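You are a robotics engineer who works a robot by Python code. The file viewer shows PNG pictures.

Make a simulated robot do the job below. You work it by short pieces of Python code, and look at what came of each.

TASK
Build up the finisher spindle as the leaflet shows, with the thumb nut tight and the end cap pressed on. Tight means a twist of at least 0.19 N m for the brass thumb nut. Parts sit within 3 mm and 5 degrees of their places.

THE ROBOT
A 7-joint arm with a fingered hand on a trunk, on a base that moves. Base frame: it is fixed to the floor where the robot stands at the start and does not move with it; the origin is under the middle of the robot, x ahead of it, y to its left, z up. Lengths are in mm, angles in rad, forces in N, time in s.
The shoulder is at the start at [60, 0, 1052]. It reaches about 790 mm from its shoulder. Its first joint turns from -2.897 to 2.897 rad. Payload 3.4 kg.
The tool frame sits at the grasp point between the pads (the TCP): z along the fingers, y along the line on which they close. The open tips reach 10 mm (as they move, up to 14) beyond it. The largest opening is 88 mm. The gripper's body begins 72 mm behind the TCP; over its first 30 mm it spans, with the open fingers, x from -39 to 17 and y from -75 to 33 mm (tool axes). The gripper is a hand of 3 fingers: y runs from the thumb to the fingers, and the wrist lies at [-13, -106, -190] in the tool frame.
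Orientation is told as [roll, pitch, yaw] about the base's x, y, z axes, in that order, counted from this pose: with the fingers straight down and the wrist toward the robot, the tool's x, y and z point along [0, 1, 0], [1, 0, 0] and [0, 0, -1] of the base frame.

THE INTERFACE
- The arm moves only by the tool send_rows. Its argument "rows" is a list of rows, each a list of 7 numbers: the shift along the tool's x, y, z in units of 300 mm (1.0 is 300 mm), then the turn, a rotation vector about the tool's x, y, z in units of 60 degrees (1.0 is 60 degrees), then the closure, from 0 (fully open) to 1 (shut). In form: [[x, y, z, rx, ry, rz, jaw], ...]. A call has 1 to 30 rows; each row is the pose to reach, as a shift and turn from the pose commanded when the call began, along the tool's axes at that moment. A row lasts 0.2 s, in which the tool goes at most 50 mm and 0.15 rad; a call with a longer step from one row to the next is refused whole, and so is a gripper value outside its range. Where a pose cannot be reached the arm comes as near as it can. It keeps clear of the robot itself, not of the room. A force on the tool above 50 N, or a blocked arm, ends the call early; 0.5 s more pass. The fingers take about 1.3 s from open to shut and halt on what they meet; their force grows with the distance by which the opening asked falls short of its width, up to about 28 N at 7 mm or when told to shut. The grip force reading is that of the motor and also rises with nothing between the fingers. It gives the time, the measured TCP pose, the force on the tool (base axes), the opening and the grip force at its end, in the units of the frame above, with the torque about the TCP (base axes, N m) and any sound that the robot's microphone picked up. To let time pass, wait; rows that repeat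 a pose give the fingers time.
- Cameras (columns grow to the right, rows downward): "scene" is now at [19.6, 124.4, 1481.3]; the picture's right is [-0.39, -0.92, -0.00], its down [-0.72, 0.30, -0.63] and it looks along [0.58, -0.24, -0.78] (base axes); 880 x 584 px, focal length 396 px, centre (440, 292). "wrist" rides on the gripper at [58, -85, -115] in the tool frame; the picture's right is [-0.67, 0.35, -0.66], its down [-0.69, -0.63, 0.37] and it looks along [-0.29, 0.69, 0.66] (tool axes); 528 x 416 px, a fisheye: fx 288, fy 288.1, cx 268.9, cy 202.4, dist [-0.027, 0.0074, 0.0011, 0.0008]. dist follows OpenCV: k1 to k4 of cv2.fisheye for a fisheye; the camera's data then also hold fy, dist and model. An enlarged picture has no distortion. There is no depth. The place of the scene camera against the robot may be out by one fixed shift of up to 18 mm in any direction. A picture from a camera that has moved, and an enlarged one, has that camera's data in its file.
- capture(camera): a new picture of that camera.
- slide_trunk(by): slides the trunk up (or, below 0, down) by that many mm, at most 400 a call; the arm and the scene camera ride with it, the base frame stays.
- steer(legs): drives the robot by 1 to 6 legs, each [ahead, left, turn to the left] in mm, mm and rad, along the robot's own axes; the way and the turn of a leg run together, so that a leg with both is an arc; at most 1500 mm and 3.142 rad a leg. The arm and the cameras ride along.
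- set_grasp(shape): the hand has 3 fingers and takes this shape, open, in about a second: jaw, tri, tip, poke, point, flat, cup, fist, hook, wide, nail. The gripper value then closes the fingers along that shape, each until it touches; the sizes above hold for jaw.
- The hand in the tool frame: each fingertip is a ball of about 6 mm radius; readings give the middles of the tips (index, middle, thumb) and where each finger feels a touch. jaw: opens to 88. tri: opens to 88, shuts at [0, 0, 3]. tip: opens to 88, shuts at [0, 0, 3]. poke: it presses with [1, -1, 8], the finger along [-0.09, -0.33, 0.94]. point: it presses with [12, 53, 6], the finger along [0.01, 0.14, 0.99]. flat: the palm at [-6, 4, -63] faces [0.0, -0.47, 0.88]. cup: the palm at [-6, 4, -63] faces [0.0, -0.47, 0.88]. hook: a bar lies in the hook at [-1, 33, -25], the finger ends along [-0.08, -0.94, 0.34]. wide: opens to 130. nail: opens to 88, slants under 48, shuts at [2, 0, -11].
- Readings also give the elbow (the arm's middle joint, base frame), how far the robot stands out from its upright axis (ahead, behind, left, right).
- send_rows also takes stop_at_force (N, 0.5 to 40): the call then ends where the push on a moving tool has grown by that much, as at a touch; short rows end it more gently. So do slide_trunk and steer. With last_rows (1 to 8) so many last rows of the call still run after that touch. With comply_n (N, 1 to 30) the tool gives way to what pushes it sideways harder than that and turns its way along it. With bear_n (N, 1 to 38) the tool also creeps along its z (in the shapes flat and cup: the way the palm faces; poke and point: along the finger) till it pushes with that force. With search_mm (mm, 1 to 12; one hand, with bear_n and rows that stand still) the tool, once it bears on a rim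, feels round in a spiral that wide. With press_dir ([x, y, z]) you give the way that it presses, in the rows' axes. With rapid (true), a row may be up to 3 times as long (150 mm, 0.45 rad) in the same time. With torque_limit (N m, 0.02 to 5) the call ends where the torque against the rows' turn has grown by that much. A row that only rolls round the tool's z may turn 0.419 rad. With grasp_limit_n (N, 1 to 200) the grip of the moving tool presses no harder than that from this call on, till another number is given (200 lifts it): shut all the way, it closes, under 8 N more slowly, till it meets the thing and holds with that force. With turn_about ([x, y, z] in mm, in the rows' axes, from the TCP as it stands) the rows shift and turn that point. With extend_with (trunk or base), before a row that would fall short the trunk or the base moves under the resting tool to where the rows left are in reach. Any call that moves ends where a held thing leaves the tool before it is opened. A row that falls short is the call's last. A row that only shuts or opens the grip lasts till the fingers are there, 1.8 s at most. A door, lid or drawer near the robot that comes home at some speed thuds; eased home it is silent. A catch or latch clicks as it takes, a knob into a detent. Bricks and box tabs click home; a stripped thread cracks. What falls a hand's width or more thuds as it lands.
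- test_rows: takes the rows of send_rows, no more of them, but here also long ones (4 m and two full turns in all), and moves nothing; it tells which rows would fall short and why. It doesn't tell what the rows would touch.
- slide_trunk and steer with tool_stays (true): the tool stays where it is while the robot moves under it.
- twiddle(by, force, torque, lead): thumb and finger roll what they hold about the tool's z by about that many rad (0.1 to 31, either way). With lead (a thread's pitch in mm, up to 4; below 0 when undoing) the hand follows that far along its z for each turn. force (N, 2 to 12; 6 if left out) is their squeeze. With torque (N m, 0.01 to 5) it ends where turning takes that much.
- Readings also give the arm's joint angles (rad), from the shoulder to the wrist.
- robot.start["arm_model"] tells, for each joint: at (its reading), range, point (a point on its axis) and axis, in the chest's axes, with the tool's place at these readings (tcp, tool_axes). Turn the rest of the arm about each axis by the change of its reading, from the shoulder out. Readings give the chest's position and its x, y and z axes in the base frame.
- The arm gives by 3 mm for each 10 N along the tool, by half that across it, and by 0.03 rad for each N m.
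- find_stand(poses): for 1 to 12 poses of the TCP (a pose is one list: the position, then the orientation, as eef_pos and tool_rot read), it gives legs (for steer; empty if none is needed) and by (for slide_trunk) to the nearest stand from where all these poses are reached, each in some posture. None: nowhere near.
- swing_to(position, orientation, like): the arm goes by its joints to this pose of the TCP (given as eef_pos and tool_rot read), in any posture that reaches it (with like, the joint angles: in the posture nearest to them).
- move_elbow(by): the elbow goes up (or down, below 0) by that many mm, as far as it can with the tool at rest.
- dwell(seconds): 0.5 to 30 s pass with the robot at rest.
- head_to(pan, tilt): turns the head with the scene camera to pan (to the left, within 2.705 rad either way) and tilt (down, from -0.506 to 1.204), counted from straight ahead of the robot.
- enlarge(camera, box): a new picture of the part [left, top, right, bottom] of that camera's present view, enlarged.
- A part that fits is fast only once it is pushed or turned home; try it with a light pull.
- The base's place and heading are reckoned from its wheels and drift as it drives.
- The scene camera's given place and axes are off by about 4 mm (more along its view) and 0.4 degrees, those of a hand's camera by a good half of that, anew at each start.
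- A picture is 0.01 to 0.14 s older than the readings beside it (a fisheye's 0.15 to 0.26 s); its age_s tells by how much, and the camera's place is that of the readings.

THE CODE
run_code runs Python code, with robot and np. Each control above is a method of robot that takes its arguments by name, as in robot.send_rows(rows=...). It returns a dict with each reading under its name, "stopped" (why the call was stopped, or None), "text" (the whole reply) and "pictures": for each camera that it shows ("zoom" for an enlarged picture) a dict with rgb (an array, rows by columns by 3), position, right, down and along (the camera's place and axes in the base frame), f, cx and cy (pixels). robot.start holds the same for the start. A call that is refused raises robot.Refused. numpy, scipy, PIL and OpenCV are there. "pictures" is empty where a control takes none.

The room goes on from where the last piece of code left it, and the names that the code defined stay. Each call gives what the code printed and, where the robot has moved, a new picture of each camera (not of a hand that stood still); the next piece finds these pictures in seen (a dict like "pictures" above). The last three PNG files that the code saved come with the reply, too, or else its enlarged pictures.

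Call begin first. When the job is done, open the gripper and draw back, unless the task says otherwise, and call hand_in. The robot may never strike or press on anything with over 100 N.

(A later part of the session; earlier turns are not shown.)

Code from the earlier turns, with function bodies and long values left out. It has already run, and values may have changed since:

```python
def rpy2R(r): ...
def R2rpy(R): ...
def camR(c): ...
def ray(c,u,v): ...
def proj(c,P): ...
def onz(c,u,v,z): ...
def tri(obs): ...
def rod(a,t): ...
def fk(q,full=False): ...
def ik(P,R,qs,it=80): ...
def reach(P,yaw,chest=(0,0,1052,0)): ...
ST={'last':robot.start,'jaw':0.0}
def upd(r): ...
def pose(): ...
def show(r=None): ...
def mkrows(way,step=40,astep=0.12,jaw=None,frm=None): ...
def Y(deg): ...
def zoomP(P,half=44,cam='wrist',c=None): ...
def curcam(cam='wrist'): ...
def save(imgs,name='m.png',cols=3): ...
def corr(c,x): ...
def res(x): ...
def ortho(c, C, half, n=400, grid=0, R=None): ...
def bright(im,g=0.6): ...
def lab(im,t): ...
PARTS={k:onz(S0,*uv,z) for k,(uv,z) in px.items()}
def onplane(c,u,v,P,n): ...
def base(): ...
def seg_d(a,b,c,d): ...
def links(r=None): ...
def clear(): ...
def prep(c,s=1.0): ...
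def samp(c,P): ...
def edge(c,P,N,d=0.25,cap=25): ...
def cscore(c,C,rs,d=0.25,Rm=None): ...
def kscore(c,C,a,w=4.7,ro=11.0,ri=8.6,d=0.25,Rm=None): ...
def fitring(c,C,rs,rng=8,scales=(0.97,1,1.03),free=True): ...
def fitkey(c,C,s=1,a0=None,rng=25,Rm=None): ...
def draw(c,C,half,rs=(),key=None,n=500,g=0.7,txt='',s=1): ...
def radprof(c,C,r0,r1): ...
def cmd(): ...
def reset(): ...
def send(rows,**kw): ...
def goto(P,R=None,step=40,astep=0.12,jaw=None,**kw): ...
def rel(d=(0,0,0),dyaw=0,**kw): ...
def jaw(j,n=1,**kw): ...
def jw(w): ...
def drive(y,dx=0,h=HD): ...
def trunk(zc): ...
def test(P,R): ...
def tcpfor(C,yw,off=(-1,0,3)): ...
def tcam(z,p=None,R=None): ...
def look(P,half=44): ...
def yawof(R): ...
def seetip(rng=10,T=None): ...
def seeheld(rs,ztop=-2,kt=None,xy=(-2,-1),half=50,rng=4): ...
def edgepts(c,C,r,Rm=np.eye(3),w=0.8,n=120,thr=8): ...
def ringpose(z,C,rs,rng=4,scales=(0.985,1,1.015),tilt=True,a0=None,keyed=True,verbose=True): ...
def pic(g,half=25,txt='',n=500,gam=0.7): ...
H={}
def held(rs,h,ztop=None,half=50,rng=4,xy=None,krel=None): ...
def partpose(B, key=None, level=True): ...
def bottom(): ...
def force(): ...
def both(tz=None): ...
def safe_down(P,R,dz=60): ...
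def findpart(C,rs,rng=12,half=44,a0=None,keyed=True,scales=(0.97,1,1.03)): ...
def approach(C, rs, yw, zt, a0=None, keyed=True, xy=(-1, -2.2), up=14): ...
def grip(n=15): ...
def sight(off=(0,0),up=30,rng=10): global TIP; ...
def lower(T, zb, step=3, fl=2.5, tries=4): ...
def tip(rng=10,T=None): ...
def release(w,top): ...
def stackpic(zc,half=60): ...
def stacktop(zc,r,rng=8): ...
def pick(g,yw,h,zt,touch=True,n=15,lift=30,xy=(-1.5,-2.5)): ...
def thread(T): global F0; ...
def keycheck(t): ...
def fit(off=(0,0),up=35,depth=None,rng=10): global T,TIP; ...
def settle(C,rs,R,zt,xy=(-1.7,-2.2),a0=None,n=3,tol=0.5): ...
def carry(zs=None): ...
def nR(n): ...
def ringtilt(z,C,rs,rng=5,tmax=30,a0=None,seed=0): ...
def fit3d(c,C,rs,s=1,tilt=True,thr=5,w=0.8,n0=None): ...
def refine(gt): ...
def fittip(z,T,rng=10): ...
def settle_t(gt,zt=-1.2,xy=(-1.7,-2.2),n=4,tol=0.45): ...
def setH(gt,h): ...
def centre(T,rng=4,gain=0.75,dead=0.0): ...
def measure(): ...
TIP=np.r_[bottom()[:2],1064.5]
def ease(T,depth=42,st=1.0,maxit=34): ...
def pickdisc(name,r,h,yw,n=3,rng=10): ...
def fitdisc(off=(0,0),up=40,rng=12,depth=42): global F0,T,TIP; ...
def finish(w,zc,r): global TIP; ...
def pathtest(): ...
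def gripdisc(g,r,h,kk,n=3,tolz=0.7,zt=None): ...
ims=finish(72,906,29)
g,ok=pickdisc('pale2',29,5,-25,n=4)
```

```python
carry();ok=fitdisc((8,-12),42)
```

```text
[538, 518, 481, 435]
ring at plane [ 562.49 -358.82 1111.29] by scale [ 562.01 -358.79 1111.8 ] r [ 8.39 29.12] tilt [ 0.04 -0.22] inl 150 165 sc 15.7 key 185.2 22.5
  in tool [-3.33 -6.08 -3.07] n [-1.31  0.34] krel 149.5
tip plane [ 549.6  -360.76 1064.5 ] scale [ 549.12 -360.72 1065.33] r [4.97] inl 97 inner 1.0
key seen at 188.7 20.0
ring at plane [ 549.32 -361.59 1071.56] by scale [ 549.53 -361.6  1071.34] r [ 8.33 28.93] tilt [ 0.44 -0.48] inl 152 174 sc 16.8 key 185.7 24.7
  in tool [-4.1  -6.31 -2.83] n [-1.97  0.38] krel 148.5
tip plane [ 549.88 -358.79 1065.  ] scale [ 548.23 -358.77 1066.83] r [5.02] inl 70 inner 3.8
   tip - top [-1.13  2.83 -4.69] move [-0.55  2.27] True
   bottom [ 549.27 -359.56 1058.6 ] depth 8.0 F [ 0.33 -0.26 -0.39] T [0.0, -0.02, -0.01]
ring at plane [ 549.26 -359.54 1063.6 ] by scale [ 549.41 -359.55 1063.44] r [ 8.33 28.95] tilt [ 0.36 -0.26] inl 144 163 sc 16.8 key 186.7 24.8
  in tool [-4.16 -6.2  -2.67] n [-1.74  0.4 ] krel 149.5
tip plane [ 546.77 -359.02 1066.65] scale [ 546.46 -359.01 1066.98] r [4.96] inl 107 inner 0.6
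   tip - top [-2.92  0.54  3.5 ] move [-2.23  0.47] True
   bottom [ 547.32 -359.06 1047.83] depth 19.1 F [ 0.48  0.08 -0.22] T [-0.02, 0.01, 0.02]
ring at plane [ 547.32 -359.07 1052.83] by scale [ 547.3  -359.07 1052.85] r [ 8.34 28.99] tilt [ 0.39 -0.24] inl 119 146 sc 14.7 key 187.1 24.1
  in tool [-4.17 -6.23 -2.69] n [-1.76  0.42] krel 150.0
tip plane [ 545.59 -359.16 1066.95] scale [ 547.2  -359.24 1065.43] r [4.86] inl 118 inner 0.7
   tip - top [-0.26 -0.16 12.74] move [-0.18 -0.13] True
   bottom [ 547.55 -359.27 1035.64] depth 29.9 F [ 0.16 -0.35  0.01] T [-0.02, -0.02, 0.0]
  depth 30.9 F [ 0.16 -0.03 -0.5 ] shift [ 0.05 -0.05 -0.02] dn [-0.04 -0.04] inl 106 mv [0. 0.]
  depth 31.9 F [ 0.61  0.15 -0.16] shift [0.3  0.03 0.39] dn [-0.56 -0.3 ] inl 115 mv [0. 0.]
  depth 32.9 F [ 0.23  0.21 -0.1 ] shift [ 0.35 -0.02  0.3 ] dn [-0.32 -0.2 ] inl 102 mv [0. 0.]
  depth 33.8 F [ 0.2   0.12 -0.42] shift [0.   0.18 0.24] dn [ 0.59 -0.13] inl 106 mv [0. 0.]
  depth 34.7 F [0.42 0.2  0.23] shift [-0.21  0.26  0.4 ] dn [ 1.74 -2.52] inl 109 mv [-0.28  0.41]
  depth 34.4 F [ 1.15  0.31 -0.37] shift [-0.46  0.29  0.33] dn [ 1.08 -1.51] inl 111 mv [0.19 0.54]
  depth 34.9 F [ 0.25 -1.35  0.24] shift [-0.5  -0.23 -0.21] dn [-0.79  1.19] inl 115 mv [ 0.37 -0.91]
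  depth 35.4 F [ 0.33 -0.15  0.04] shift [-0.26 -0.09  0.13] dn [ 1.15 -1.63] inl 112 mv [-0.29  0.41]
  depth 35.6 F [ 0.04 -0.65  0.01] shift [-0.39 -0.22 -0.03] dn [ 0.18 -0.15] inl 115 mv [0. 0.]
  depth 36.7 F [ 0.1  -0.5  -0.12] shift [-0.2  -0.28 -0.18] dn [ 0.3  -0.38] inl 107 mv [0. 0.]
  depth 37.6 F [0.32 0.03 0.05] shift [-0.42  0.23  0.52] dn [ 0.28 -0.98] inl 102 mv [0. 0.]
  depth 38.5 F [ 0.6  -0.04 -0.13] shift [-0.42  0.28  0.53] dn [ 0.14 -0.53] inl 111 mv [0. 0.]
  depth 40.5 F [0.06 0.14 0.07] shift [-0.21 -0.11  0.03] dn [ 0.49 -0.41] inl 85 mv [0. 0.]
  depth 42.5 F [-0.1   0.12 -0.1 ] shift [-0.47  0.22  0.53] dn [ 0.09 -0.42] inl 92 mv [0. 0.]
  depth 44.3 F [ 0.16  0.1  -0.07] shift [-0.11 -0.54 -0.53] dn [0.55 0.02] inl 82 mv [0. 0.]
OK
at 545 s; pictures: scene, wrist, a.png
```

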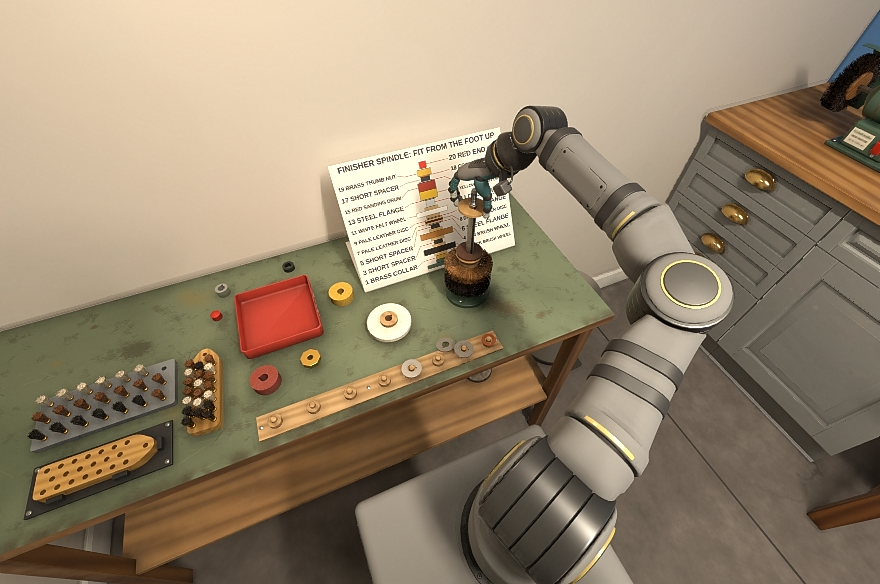

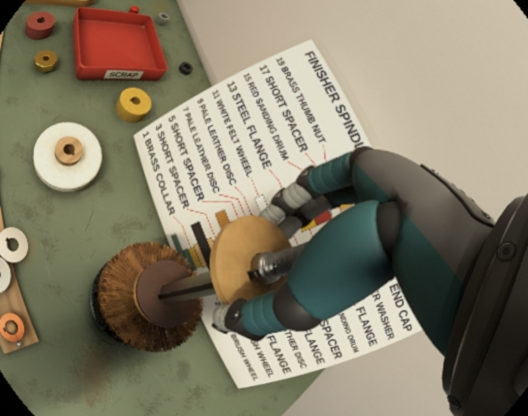

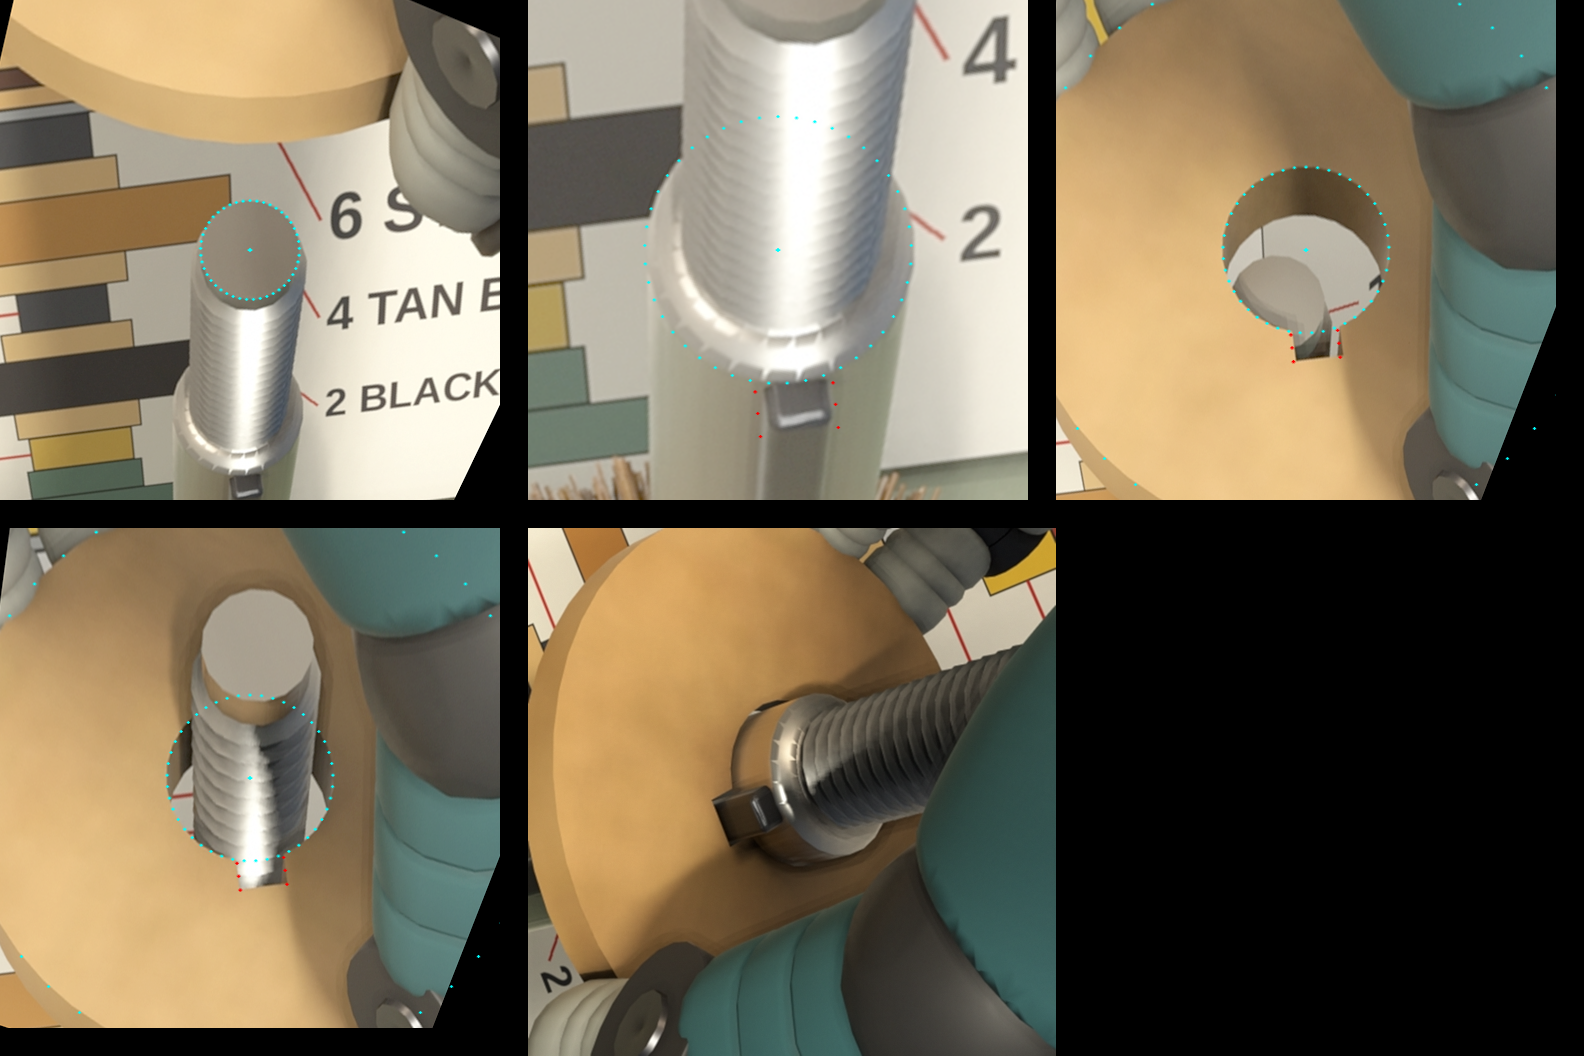

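```python
ims=finish(72,911,29);print(ST['last']['joint angles'])
drive(-200,dx=-140)
g,ok=pickdisc('f4',21,3,-12,n=3);save(ims+[pic(g,35,gam=.6)],'a.png')
if ok: pathtest()
```

```text
released []
ring at plane [ 545.71 -360.43  911.  ] by scale [ 545.67 -360.42  911.08] r [29.01] tilt [0.18 0.16] inl 86 99 sc 19.9 key None 0.0
[1.51, 0.85, 1.695, 1.616, -1.052, 1.021, 0.354]
base [-66.6, -197.8, 0.121] tcp [466.2, -294.4, 1124.6]
clear [501, 279, 237, 175]
[1.461, 1.04, 1.033, 2.232, -2.33, 0.625, 1.606]
ring at plane [ 381.16 -296.23  781.3 ] by scale [ 382.04 -297.15  779.36] r [ 8.24 20.72] tilt [0.15 0.1 ] inl 166 208 sc 19.3 key 235.0 24.7
ring at plane [ 384.16 -298.14  779.36] by scale [ 383.33 -297.24  780.81] r [ 8.42 21.24] tilt [0.14 0.04] inl 153 186 sc 17.0 key 235.0 24.7
refined [ 383.69 -297.56  781.41] n [0. 0. 1.] r [ 8.37 21.11] inl 159 | tool [-1.34 -1.95 -1.06] [0.11 0.3 ]
refined [ 383.19 -297.83  782.13] n [0. 0. 1.] r [ 8.38 21.14] inl 134 | tool [-1.71 -2.38 -1.78] [0.08 0.14]
refined [ 383.35 -297.66  782.12] n [ 0. -0.  1.] r [ 8.32 21.  ] inl 150 | tool [-1.49 -2.2  -1.09] [0.04 0.21]
refined [ 383.48 -297.51  781.73] n [0. 0. 1.] r [ 8.29 20.93] inl 148 | tool [-1.31 -2.11 -0.7 ] [0.08 0.31]
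w 36.9 g 3.1 [[4.7, 24.1, 4.2], [-8.6, 24.2, 3.5], [-0.1, -25.5, 1.6]] [[4.7, 19.3, 3.8], [-8.4, 19.1, 3.0], [0.5, -20.7, 1.3]] [-0.12, 0.41, -0.07]
ring at plane [ 383.28 -297.67  782.03] by scale [ 383.21 -297.59  782.15] r [ 8.34 21.01] tilt [1.17 0.66] inl 128 163 sc 15.1 key 235.0 23.6
  in tool [-1.45 -2.35 -1.12] n [0.89 1.05] krel 247.0
ring at plane [ 383.07 -297.54  786.18] by scale [ 383.17 -297.66  786.01] r [ 8.32 20.96] tilt [1.47 2.23] inl 150 179 sc 16.5 key 235.5 19.7
  in tool [-1.52 -2.33 -0.95] n [2.49 1.05] krel 247.5
ring at plane [ 383.35 -297.69  805.96] by scale [ 383.39 -297.74  805.88] r [ 8.36 20.96] tilt [1.47 2.33] inl 142 160 sc 13.0 key 235.5 21.8
  in tool [-1.55 -2.29 -0.88] n [2.58 1.04] krel 247.5
[1.433, 1.114, 0.998, 2.203, -2.398, 0.654, 1.627]
every row is in reach
at 567 s; pictures: scene, wrist, a.png
```

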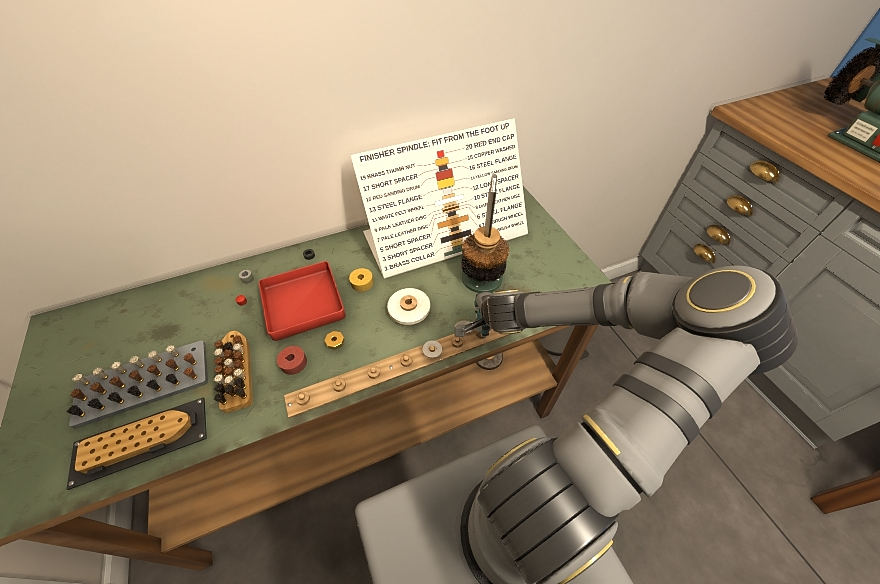

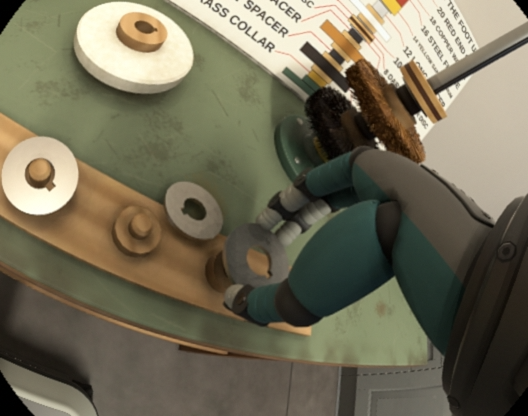

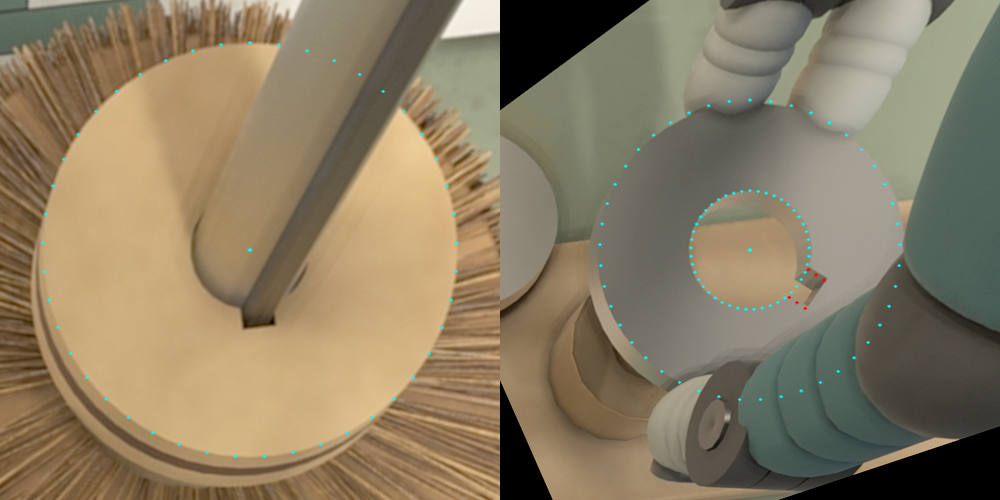

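```python
carry();ok=fitdisc((0,0),40,14);print(ST['last']['joint angles'])
```

```text
[545, 280, 236, 174]
ring at plane [ 548.59 -359.65 1107.31] by scale [ 548.58 -359.69 1107.27] r [ 8.34 20.97] tilt [ 0.06 -0.  ] inl 162 179 sc 15.4 key 186.7 23.9
  in tool [-1.71 -2.24 -0.84] n [2.58 1.07] krel 247.5
tip plane [ 548.51 -358.4  1064.5 ] scale [ 548.64 -356.68 1067.2 ] r [5.03] inl 99 inner 1.6
key seen at 185.2 24.3
ring at plane [ 548.43 -357.17 1071.26] by scale [ 548.43 -357.25 1071.17] r [ 8.34 20.97] tilt [-0.05  0.05] inl 160 180 sc 16.0 key 186.7 20.0
  in tool [-1.74 -2.18 -0.75] n [2.5 1. ] krel 247.5
tip plane [ 548.81 -356.69 1066.12] scale [ 548.83 -356.33 1066.55] r [4.96] inl 68 inner 2.9
   tip - top [ 0.4   0.89 -4.67] move [0.35 0.68] True
   bottom [ 548.85 -356.78 1060.53] depth 6.0 F [-0.17  0.28 -0.2 ] T [-0.01, -0.01, -0.02]
ring at plane [ 548.85 -356.77 1063.53] by scale [ 548.85 -356.78 1063.52] r [ 8.34 20.98] tilt [-0.02  0.06] inl 136 172 sc 16.8 key 186.7 19.9
  in tool [-1.75 -2.18 -0.74] n [2.46 0.99] krel 247.5
tip plane [ 548.67 -356.99 1066.5 ] scale [ 548.68 -356.78 1066.73] r [4.95] inl 103 inner 0.8
   tip - top [-0.17 -0.02  3.19] move [-0.15 -0.02] True
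   bottom [ 548.79 -356.68 1049.77] depth 16.9 F [-0.34  0.08 -0.14] T [0.03, 0.0, -0.02]
ring at plane [ 548.8  -356.71 1052.77] by scale [ 548.8  -356.7  1052.78] r [ 8.37 20.98] tilt [0.07 0.1 ] inl 112 155 sc 15.1 key 186.7 19.9
  in tool [-1.75 -2.16 -0.75] n [2.53 1.  ] krel 247.5
tip plane [ 548.35 -356.55 1066.71] scale [ 548.3  -357.2  1066.06] r [4.91] inl 102 inner 0.8
   tip - top [-0.5  -0.43 13.35] move [-0.39 -0.29] True
   bottom [ 548.39 -356.87 1036.33] depth 29.8 F [-0.23  0.06 -0.26] T [0.02, -0.01, -0.02]
  depth 30.8 F [-0.47  0.14 -0.17] shift [-0.01  0.02  0.02] dn [-0.01 -0.03] inl 115 mv [0. 0.]
  depth 31.8 F [-0.2  -0.01 -0.08] shift [ 0.02 -0.02 -0.06] dn [ 0.09 -0.02] inl 111 mv [0. 0.]
  depth 32.7 F [-0.37 -0.02 -0.43] shift [-0.02  0.03  0.04] dn [-0.11  0.08] inl 101 mv [0. 0.]
  depth 33.7 F [-0.24  0.65  0.09] shift [ 0.09 -0.14 -0.12] dn [-0.37 -0.34] inl 109 mv [0. 0.]
  depth 34.6 F [-0.29  0.   -0.16] shift [-0.5   0.99  1.15] dn [0.14 1.2 ] inl 99 mv [0. 0.]
  depth 35.4 F [-0.37 -0.46  0.09] shift [-0.32  0.58  0.2 ] dn [1.21 1.61] inl 99 mv [-0.3 -0.4]
  depth 35.8 F [-0.02 -0.19 -0.21] shift [-0.16  0.18 -0.15] dn [0.57 0.37] inl 103 mv [0. 0.]
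  depth 37.0 F [-0.15  0.15  0.06] shift [ 0.09 -0.26 -0.3 ] dn [-0.53 -1.01] inl 108 mv [0. 0.]
  depth 38.1 F [-0.25 -0.56  0.15] shift [-0.14  0.15  0.06] dn [ 0.21 -0.27] inl 118 mv [0. 0.]
  depth 40.1 F [-0.07 -0.3  -0.07] shift [-0.13  0.13  0.04] dn [ 0.25 -0.24] inl 120 mv [0. 0.]
  depth 42.0 F [-0.9  -0.31  0.05] shift [-0.19 -0.2  -0.16] dn [0.69 0.43] inl 116 mv [-0.47 -0.16]
  depth 43.7 F [-0.59  0.64 -0.32] shift [ 0.17 -0.36 -0.02] dn [-0.45 -0.05] inl 104 mv [0. 0.]
OK
[0.81, 0.874, 0.92, 1.203, -1.339, 1.171, 1.452]
at 600 s; pictures: scene, wrist, a.png
```

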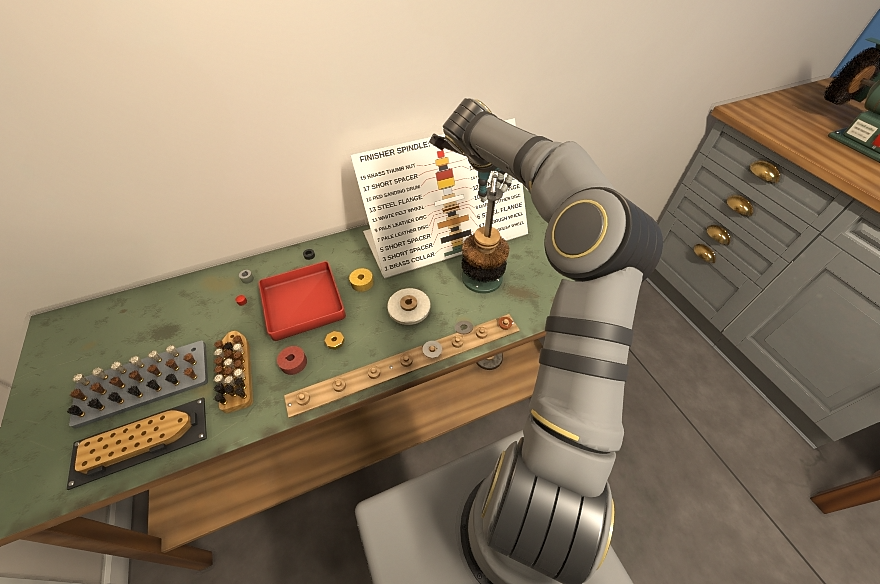

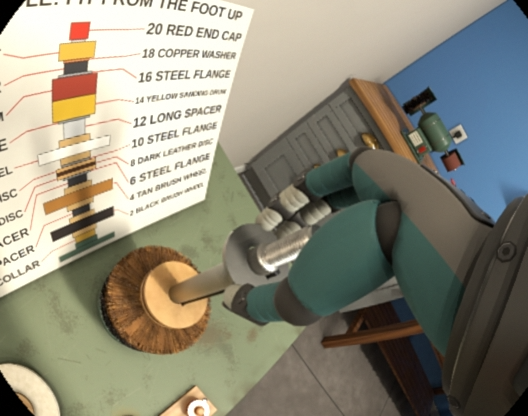

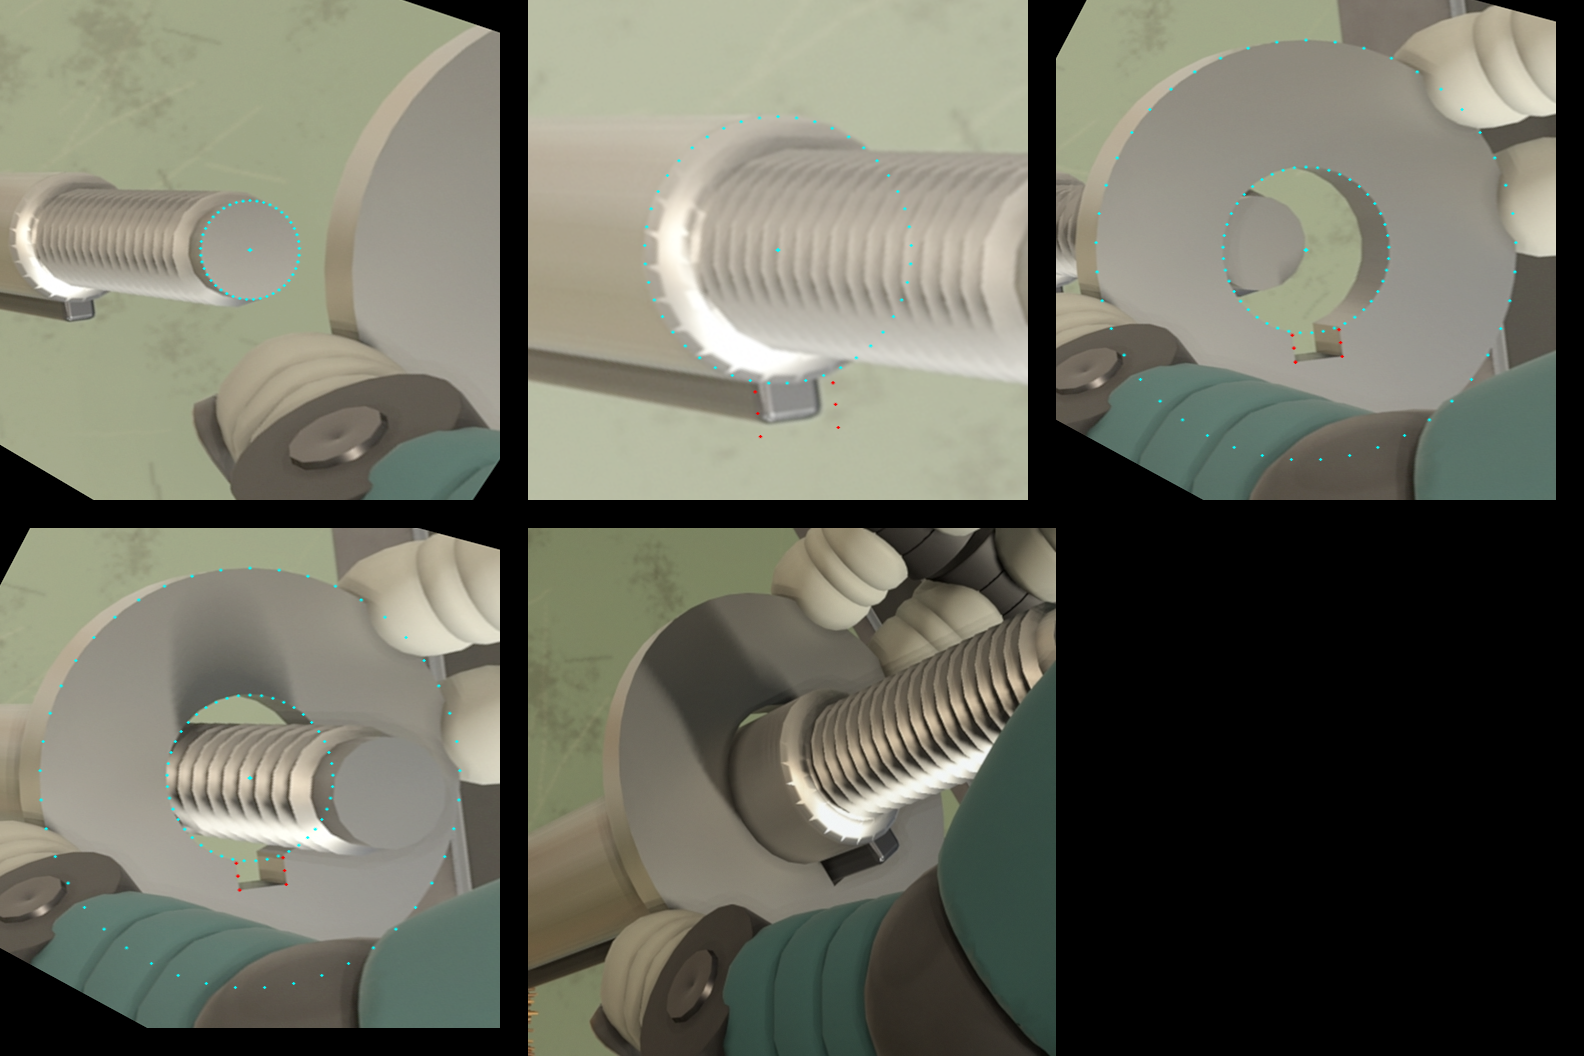

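```python
ims=finish(56,914,21)
goto([420,-250,1125],10,jaw=jw(58))
drive(-170,dx=-40)
C=PARTS['felt']+[5,-1,0];C[2]=793
goto([C[0],C[1],1100],25)
if safe_down(C+[0,0,50],25):
    print(ST['last']['joint angles'])
    z=look(C,44);C1,s,_=fitring(z,C,[8.3],10,scales=(1,));print(C1,s,radprof(z,C1,15,24))
    g=findpart(C,[8.3,20]);ims+=[pic(g,35)]
save(ims,'a.png')
```

```text
released []
ring at plane [ 545.81 -357.84  914.  ] by scale [ 546.29 -358.08  912.82] r [20.92] tilt [-0.28  0.4 ] inl 95 105 sc 18.3 key None 0.0
base [20.3, -169.9, 0.125] tcp [510.8, -222.4, 1125.4]
clear [374, 192, 183, 183]
[1.164, 0.925, 0.963, 2.105, -1.911, 0.218, 0.941]
[ 499.25 -158.45  793.  ] 1.0242820590001753 [(np.float64(20.45), np.float32(15.5)), (np.float64(22.0), np.float32(8.4))]
ring at plane [ 499.16 -158.45  793.  ] by scale [ 497.13 -158.1   796.44] r [ 8.5  20.42] tilt [-0.02  0.29] inl 201 215 sc 21.1 key 308.5 24.9
at 617 s; pictures: scene, wrist, a.png
```

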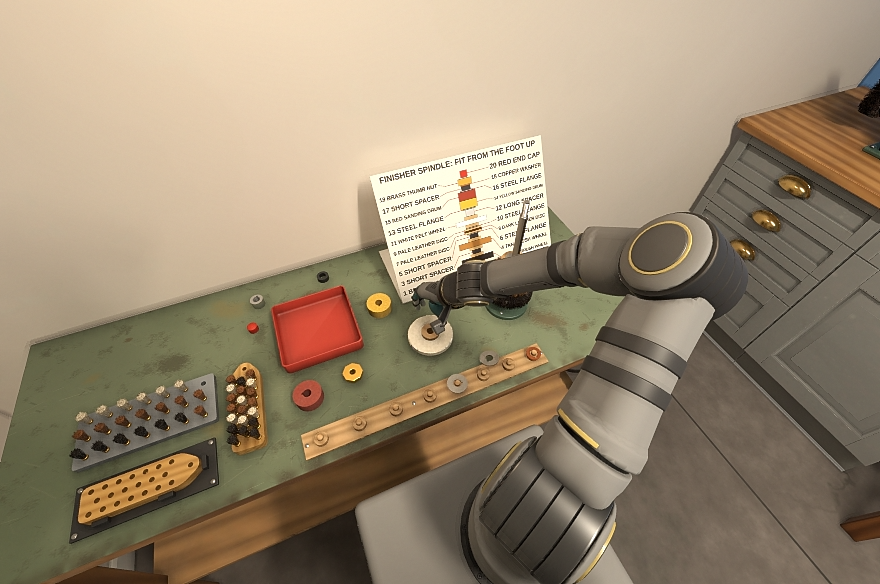

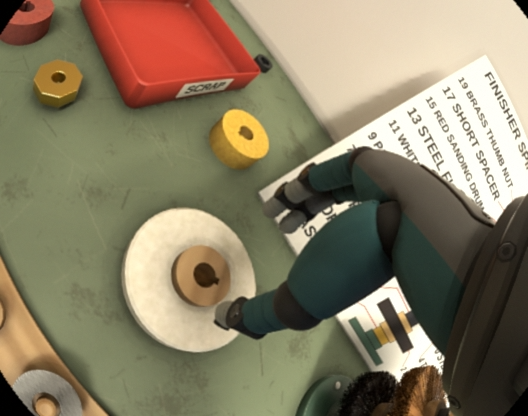

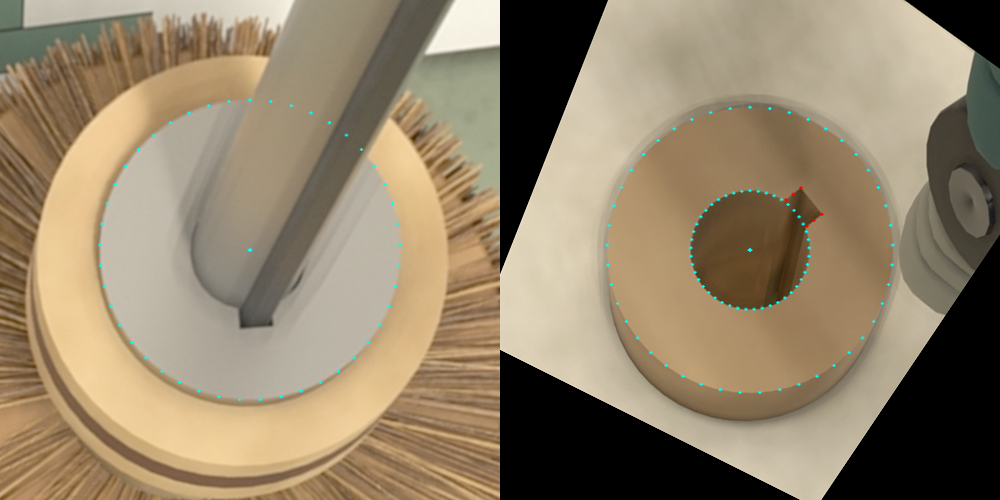

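```python
g=pick(g,25,32,-2.3,n=13);print(ST['last']['joint angles'])
p,R=cmd();P,R2=partpose(TIP+[0,0,25]);d=R2@np.array([35,-50,0])
print(robot.test_rows(rows=mkrows([([p[0],p[1],1140],R),(P-d,R2),(P,R2),(P-[0,0,95],R2)],step=50,astep=.2,frm=cmd()))['text'])
save([pic(g,35)],'a.png')
```

```text
ring at plane [ 496.23 -157.33  796.44] by scale [ 498.1  -157.69  794.08] r [ 8.17 19.62] tilt [0.09 0.22] inl 188 208 sc 20.1 key 308.5 24.7
STOPPED: stopped in row 5: the force on the tool changed by as much as was asked; the commanded pose now lies on the row's line, as far along as the tool got
ring at plane [ 500.13 -157.15  794.08] by scale [ 499.07 -156.95  795.26] r [ 8.42 20.2 ] tilt [0.5  0.34] inl 188 207 sc 19.3 key 309.0 24.7
pre-grip in tool [-1.09 -2.43 -1.99]
w 33.0 g 9.1 [[5.1, 20.5, 2.3], [-8.6, 21.0, 3.2], [0.4, -26.1, 1.7]] [[3.7, 17.7, 2.6], [-7.6, 17.5, 4.0], [-0.2, -22.8, 1.7]] [0.47, 0.17, 0.74]
F [-0.11 -0.09 -0.75]
ring at plane [ 497.74 -159.36  825.47] by scale [ 498.1  -159.43  825.06] r [ 8.3  19.91] tilt [ 0.09 -0.47] inl 162 181 sc 17.1 key 308.5 24.6
  in tool [-2.57 -4.07 -1.59] n [-0.29  0.07] krel 283.5
[1.203, 1.035, 0.995, 2.119, -2.054, 0.298, 0.998]
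every row is in reach
fingertips at the last pose, as now bent (base frame): [[553.0, -381.0, 1022.0], [539.0, -381.0, 1023.0], [553.0, -335.0, 1023.0]]
at 625 s; pictures: scene, wrist, a.png
```

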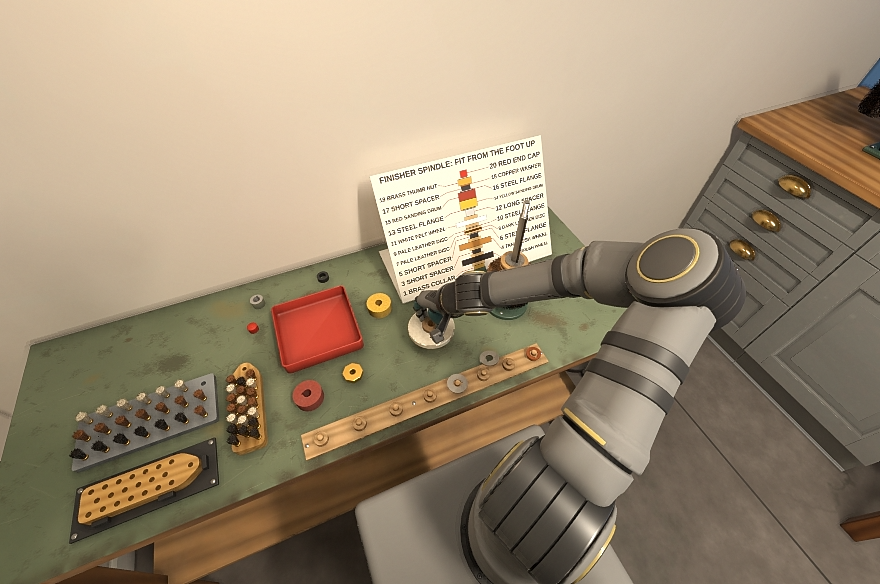

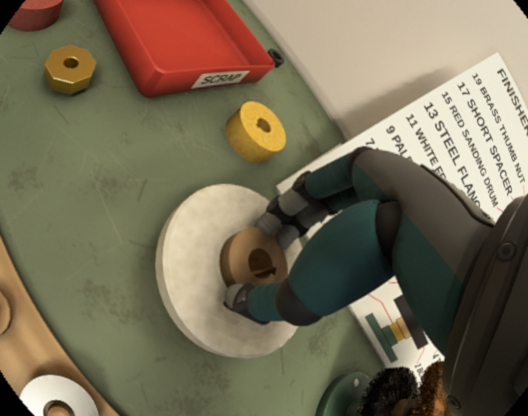

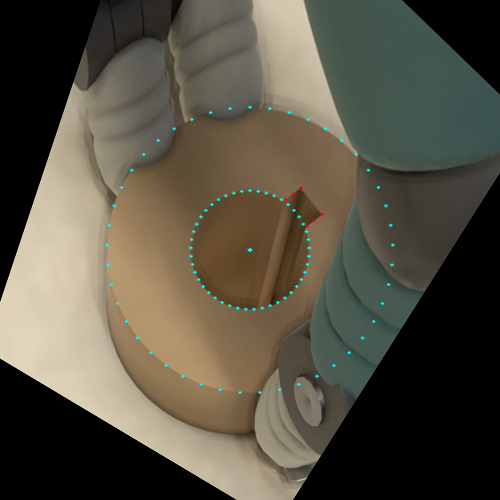

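```python
carry();ok=fit((30,-42),20,depth=70,rng=14)
```

```text
[430, 204, 189, 189]
ring at plane [ 512.85 -395.52 1116.76] by scale [ 512.93 -395.44 1116.88] r [ 8.31 20.02] tilt [ 0.24 -0.27] inl 170 186 sc 19.4 key 187.2 25.0
  in tool [-2.95 -4.   -1.71] n [-0.04  0.38] krel 284.0
tip plane [ 550.66 -357.57 1064.5 ] scale [ 552.23 -355.91 1072.11] r [5.18] inl 61 inner 0.8
key seen at 181.7 16.0
NOT OK
at 634 s; pictures: scene, wrist, a.png
```

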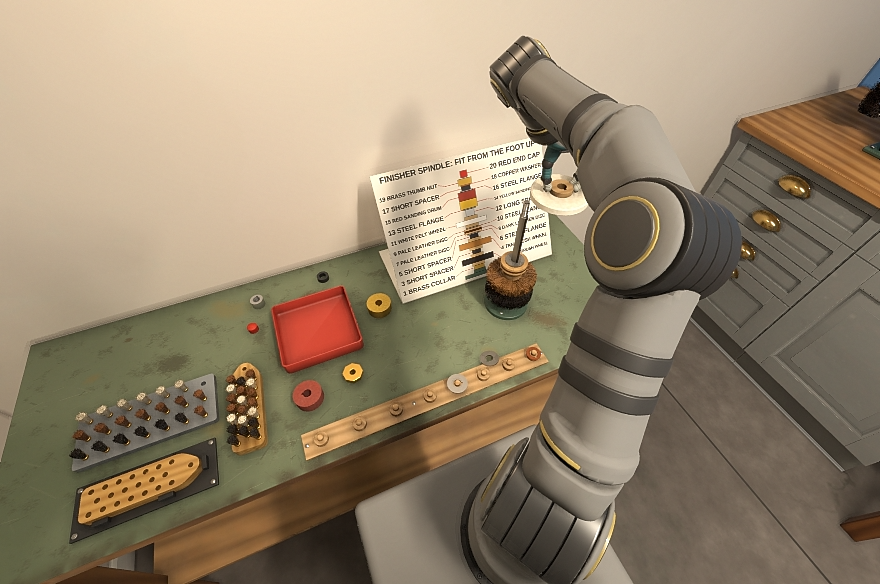

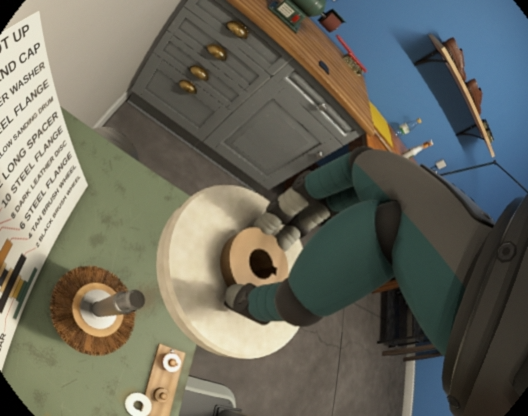

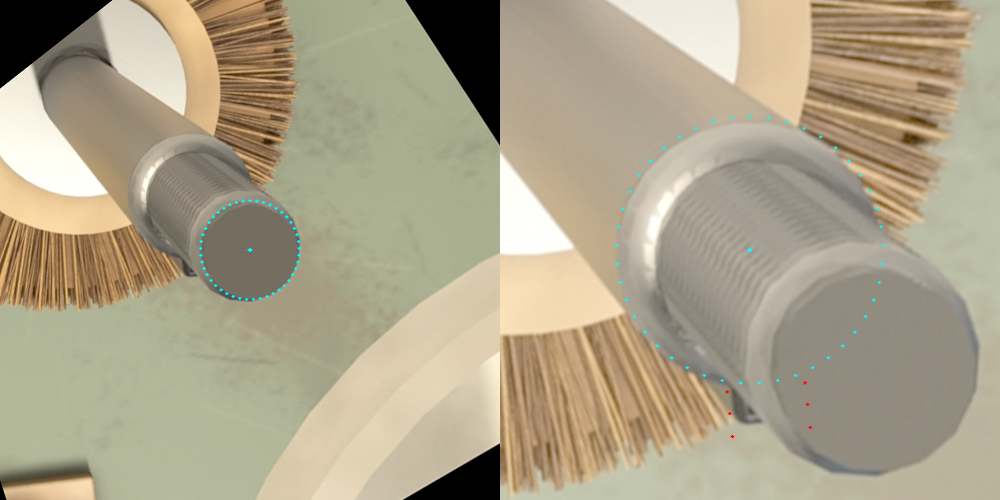

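```python
T=np.array([550.9,-357.3,1065.]);TIP=T.copy()
T,good,ims=thread(T);ok=False
if good:
    ok=lower(T,T[2]-70,step=2,fl=3,tries=5);ims.append(look(cmd()[0],55)['rgb'])
print(ok);save(ims,'a.png')
```

```text
bottom [ 550.94 -356.89 1034.11] depth 30.9 F [-0.11 -0.03 -0.43] T [-0.03, 0.05, -0.01]
ring at plane [ 551.01 -356.72 1066.11] by scale [ 550.83 -356.91 1065.83] r [ 8.29 19.95] tilt [-0.4  0.4] inl 168 180 sc 19.4 key 187.2 25.0
  in tool [-3.04 -3.94 -1.43] n [-0.47  0.07] krel 284.5
tip plane [ 549.54 -356.59 1065.  ] scale [ 550.53 -355.6  1066.53] r [5.01] inl 121 inner 1.1
   tip - top [-0.4   1.21  0.54] move [-0.35  0.86] True
STOPPED: stopped in row 10: the force on the tool changed by as much as was asked; the commanded pose now lies on the row's line, as far along as the tool got
   bottom [ 549.08 -356.16 1018.59] depth 47.8 F [-0.02 -0.96 -0.56] T [-0.03, 0.04, 0.04]
   bottom [ 549.77 -356.65  996.72] depth 69.7 F [-0.69 -0.12  0.18] T [-0.01, -0.01, -0.01]
True
at 648 s; pictures: scene, wrist, a.png
```

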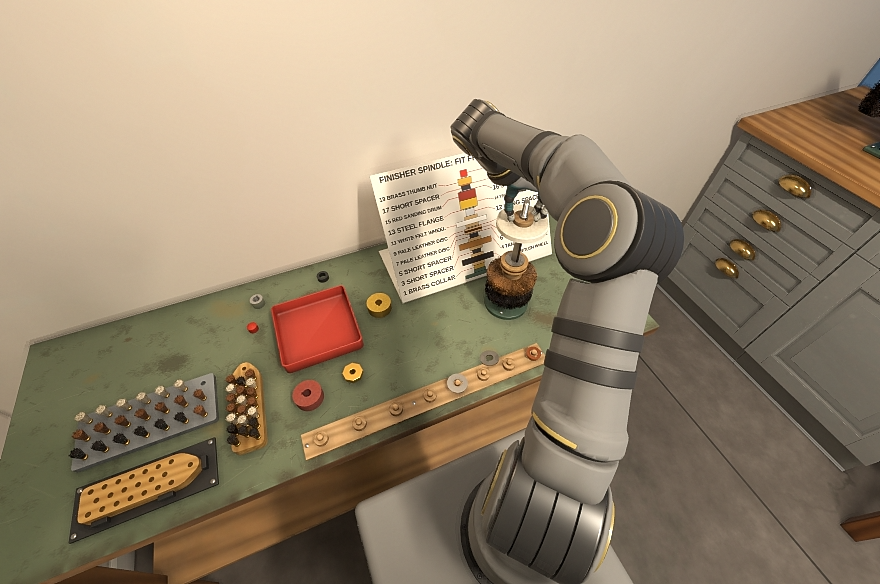

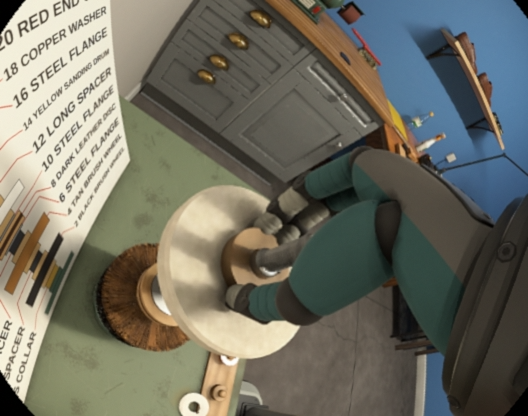

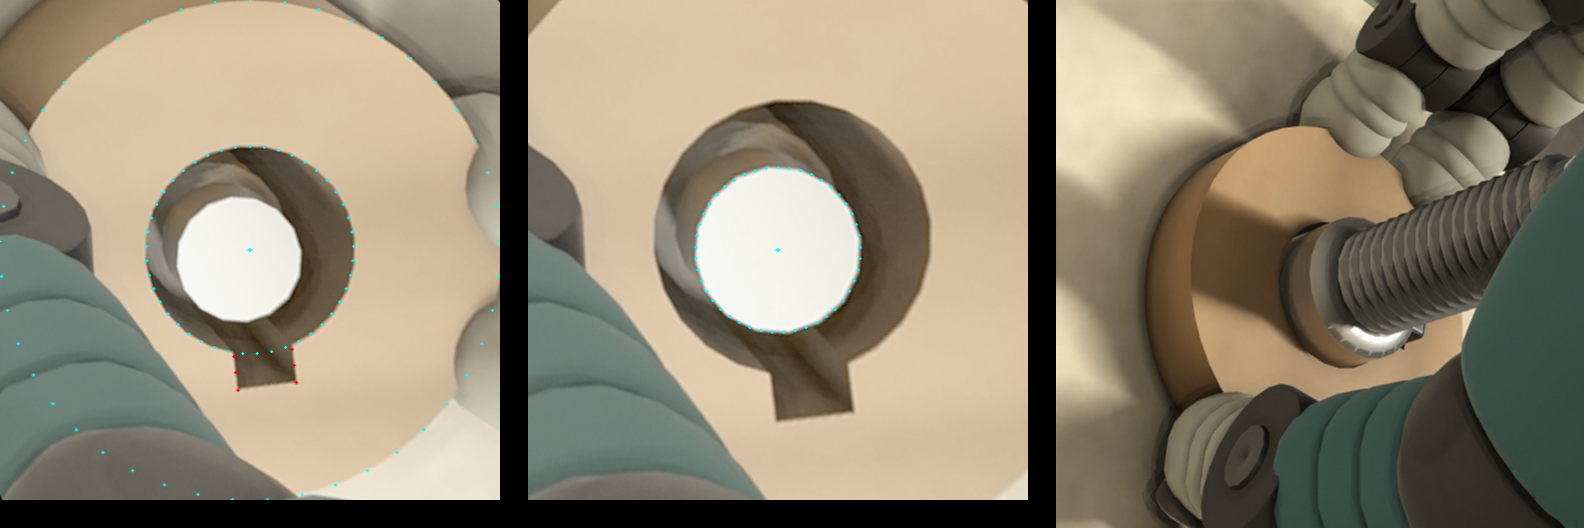

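```python
ims=finish(58,946,20)
goto([480,-200,1125],15,jaw=jw(44))
drive(110,dx=0)
C=PARTS['long']+[10,-3,0];C[2]=781
print(test(C,28))
goto([C[0]-110,C[1]-30,1000],28)
goto(C+[-15,0,50],28);print(ST['last']['joint angles'])
g=findpart(C,[8.3,14.5],14);ims+=[pic(g,30)]
save(ims,'a.png')
```

```text
released []
ring at plane [ 547.26 -357.22  946.  ] by scale [ 547.37 -357.28  945.74] r [19.98] tilt [0.01 0.1 ] inl 94 104 sc 16.8 key None 0.0
base [37.0, 112.0, 0.131] tcp [496.1, 84.3, 1124.0]
every row is in reach
fingertips at the last pose, as now bent (base frame): [[743.0, 226.0, 778.0], [749.0, 213.0, 777.0], [694.0, 195.0, 779.0]]
[0.56, 1.368, 0.993, 1.086, -1.098, 0.538, 0.014]
ring at plane [706.19 216.16 781.  ] by scale [707.75 216.09 778.53] r [ 8.19 14.28] tilt [-0.05  0.1 ] inl 231 233 sc 23.2 key 351.5 23.2
at 662 s; pictures: scene, wrist, a.png
```

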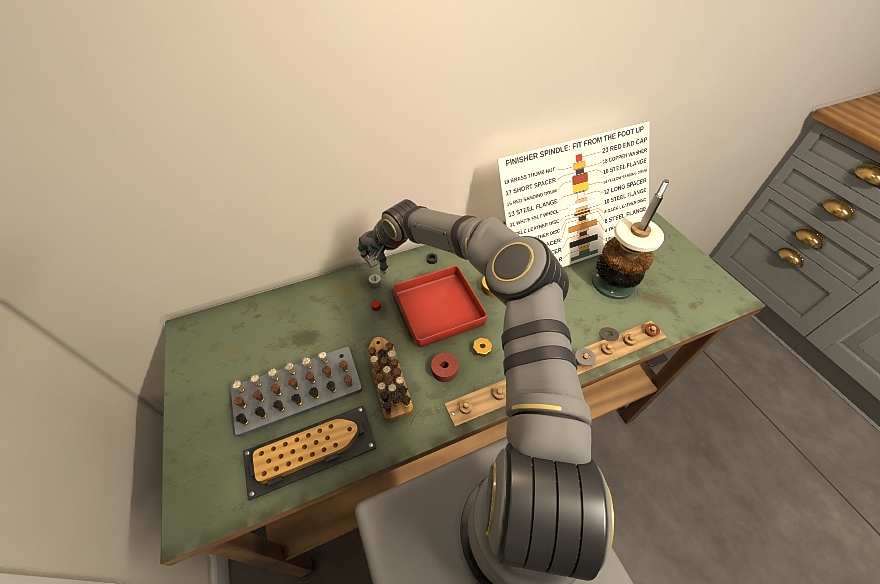

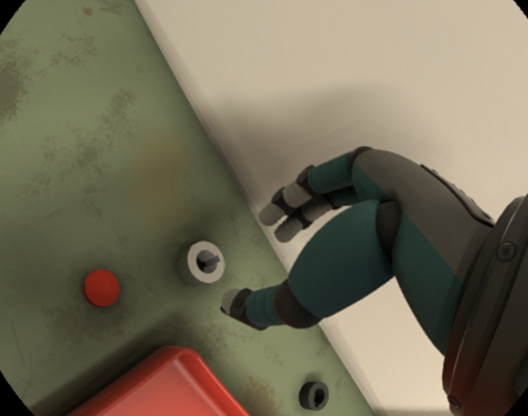

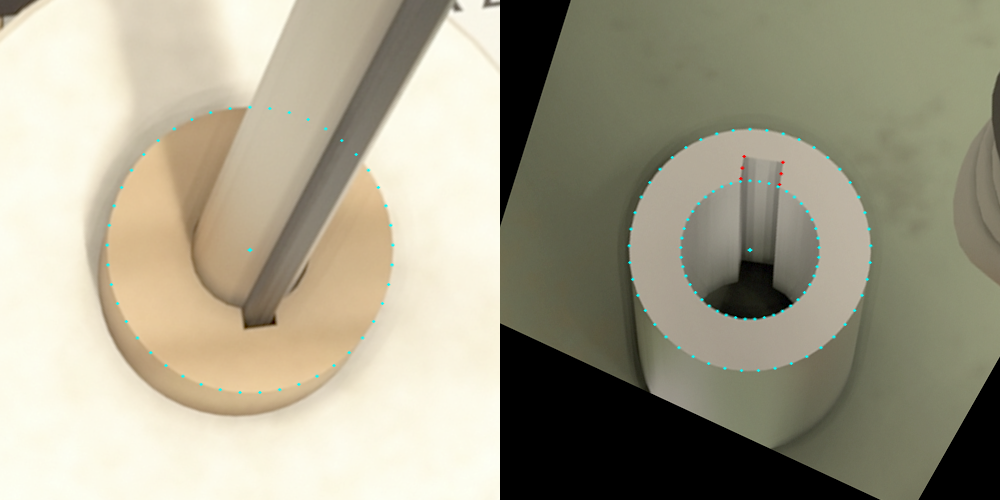

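```python
print(test(g['C'],38))
g=pick(g,38,20,-7,touch=False,n=9);ims=[pic(g,25)];print(ST['last']['joint angles'])
rel([0,0,100]);goto([500,80,1135],-20);goto([500,80,1135],-70)
drive(-150,dx=-10);print(ST['last']['joint angles'])
P,R2=partpose(TIP+[0,0,45]);print(yawof(R2))
print(robot.test_rows(rows=mkrows([(P,R2),(P-[0,0,105],R2)],step=45,astep=.2,frm=cmd()))['text'])
save(ims,'a.png')
```

```text
every row is in reach
fingertips at the last pose, as now bent (base frame): [[728.0, 237.0, 776.0], [737.0, 226.0, 775.0], [686.0, 198.0, 777.0]]
ring at plane [707.02 216.28 778.53] by scale [705.59 216.24 780.24] r [ 8.44 14.69] tilt [-0.07  0.1 ] inl 174 184 sc 18.8 key 351.5 20.5
ring at plane [707.66 217.11 780.24] by scale [705.22 217.01 782.76] r [ 8.53 14.83] tilt [0.08 0.  ] inl 188 203 sc 19.5 key 351.5 21.5
pre-grip in tool [-0.07 -2.64 -9.8 ]
w 21.2 g 5.9 [[4.6, 15.6, 3.8], [-8.8, 14.0, 2.8], [0.2, -20.9, 1.9]] [[4.0, 10.9, 4.0], [-7.8, 10.8, 2.5], [-0.5, -17.3, 1.7]] [0.32, 0.15, 0.38]
F [-0.07  0.05 -0.09]
ring at plane [703.92 216.29 812.83] by scale [704.33 216.29 812.4 ] r [ 8.3  14.42] tilt [0.79 0.16] inl 174 191 sc 17.9 key 351.0 24.9
  in tool [-1.61 -4.12 -6.57] n [-0.36  0.66] krel 313.0
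[0.524, 1.525, 1.094, 0.916, -1.009, 0.604, -0.349]
base [54.4, -145.9, 0.134] tcp [514.9, -173.9, 1134.1]
[2.154, -0.086, 2.136, 1.71, -0.585, 1.267, 1.485]
-126.32176456046369
would fall short: row 5, 6, 7, 8 (row 5: joint 1 at its end (1 is at the shoulder); short by 25.0 mm and 0.14 rad; another posture of the arm reaches the last pose; with extend_with the robot looks for a place from which the rows are in reach)
fingertips at the last pose, as now bent (base frame): [[545.0, -376.0, 1014.0], [534.0, -367.0, 1013.0], [563.0, -345.0, 1013.0]]
at 678 s; pictures: scene, wrist, a.png
```

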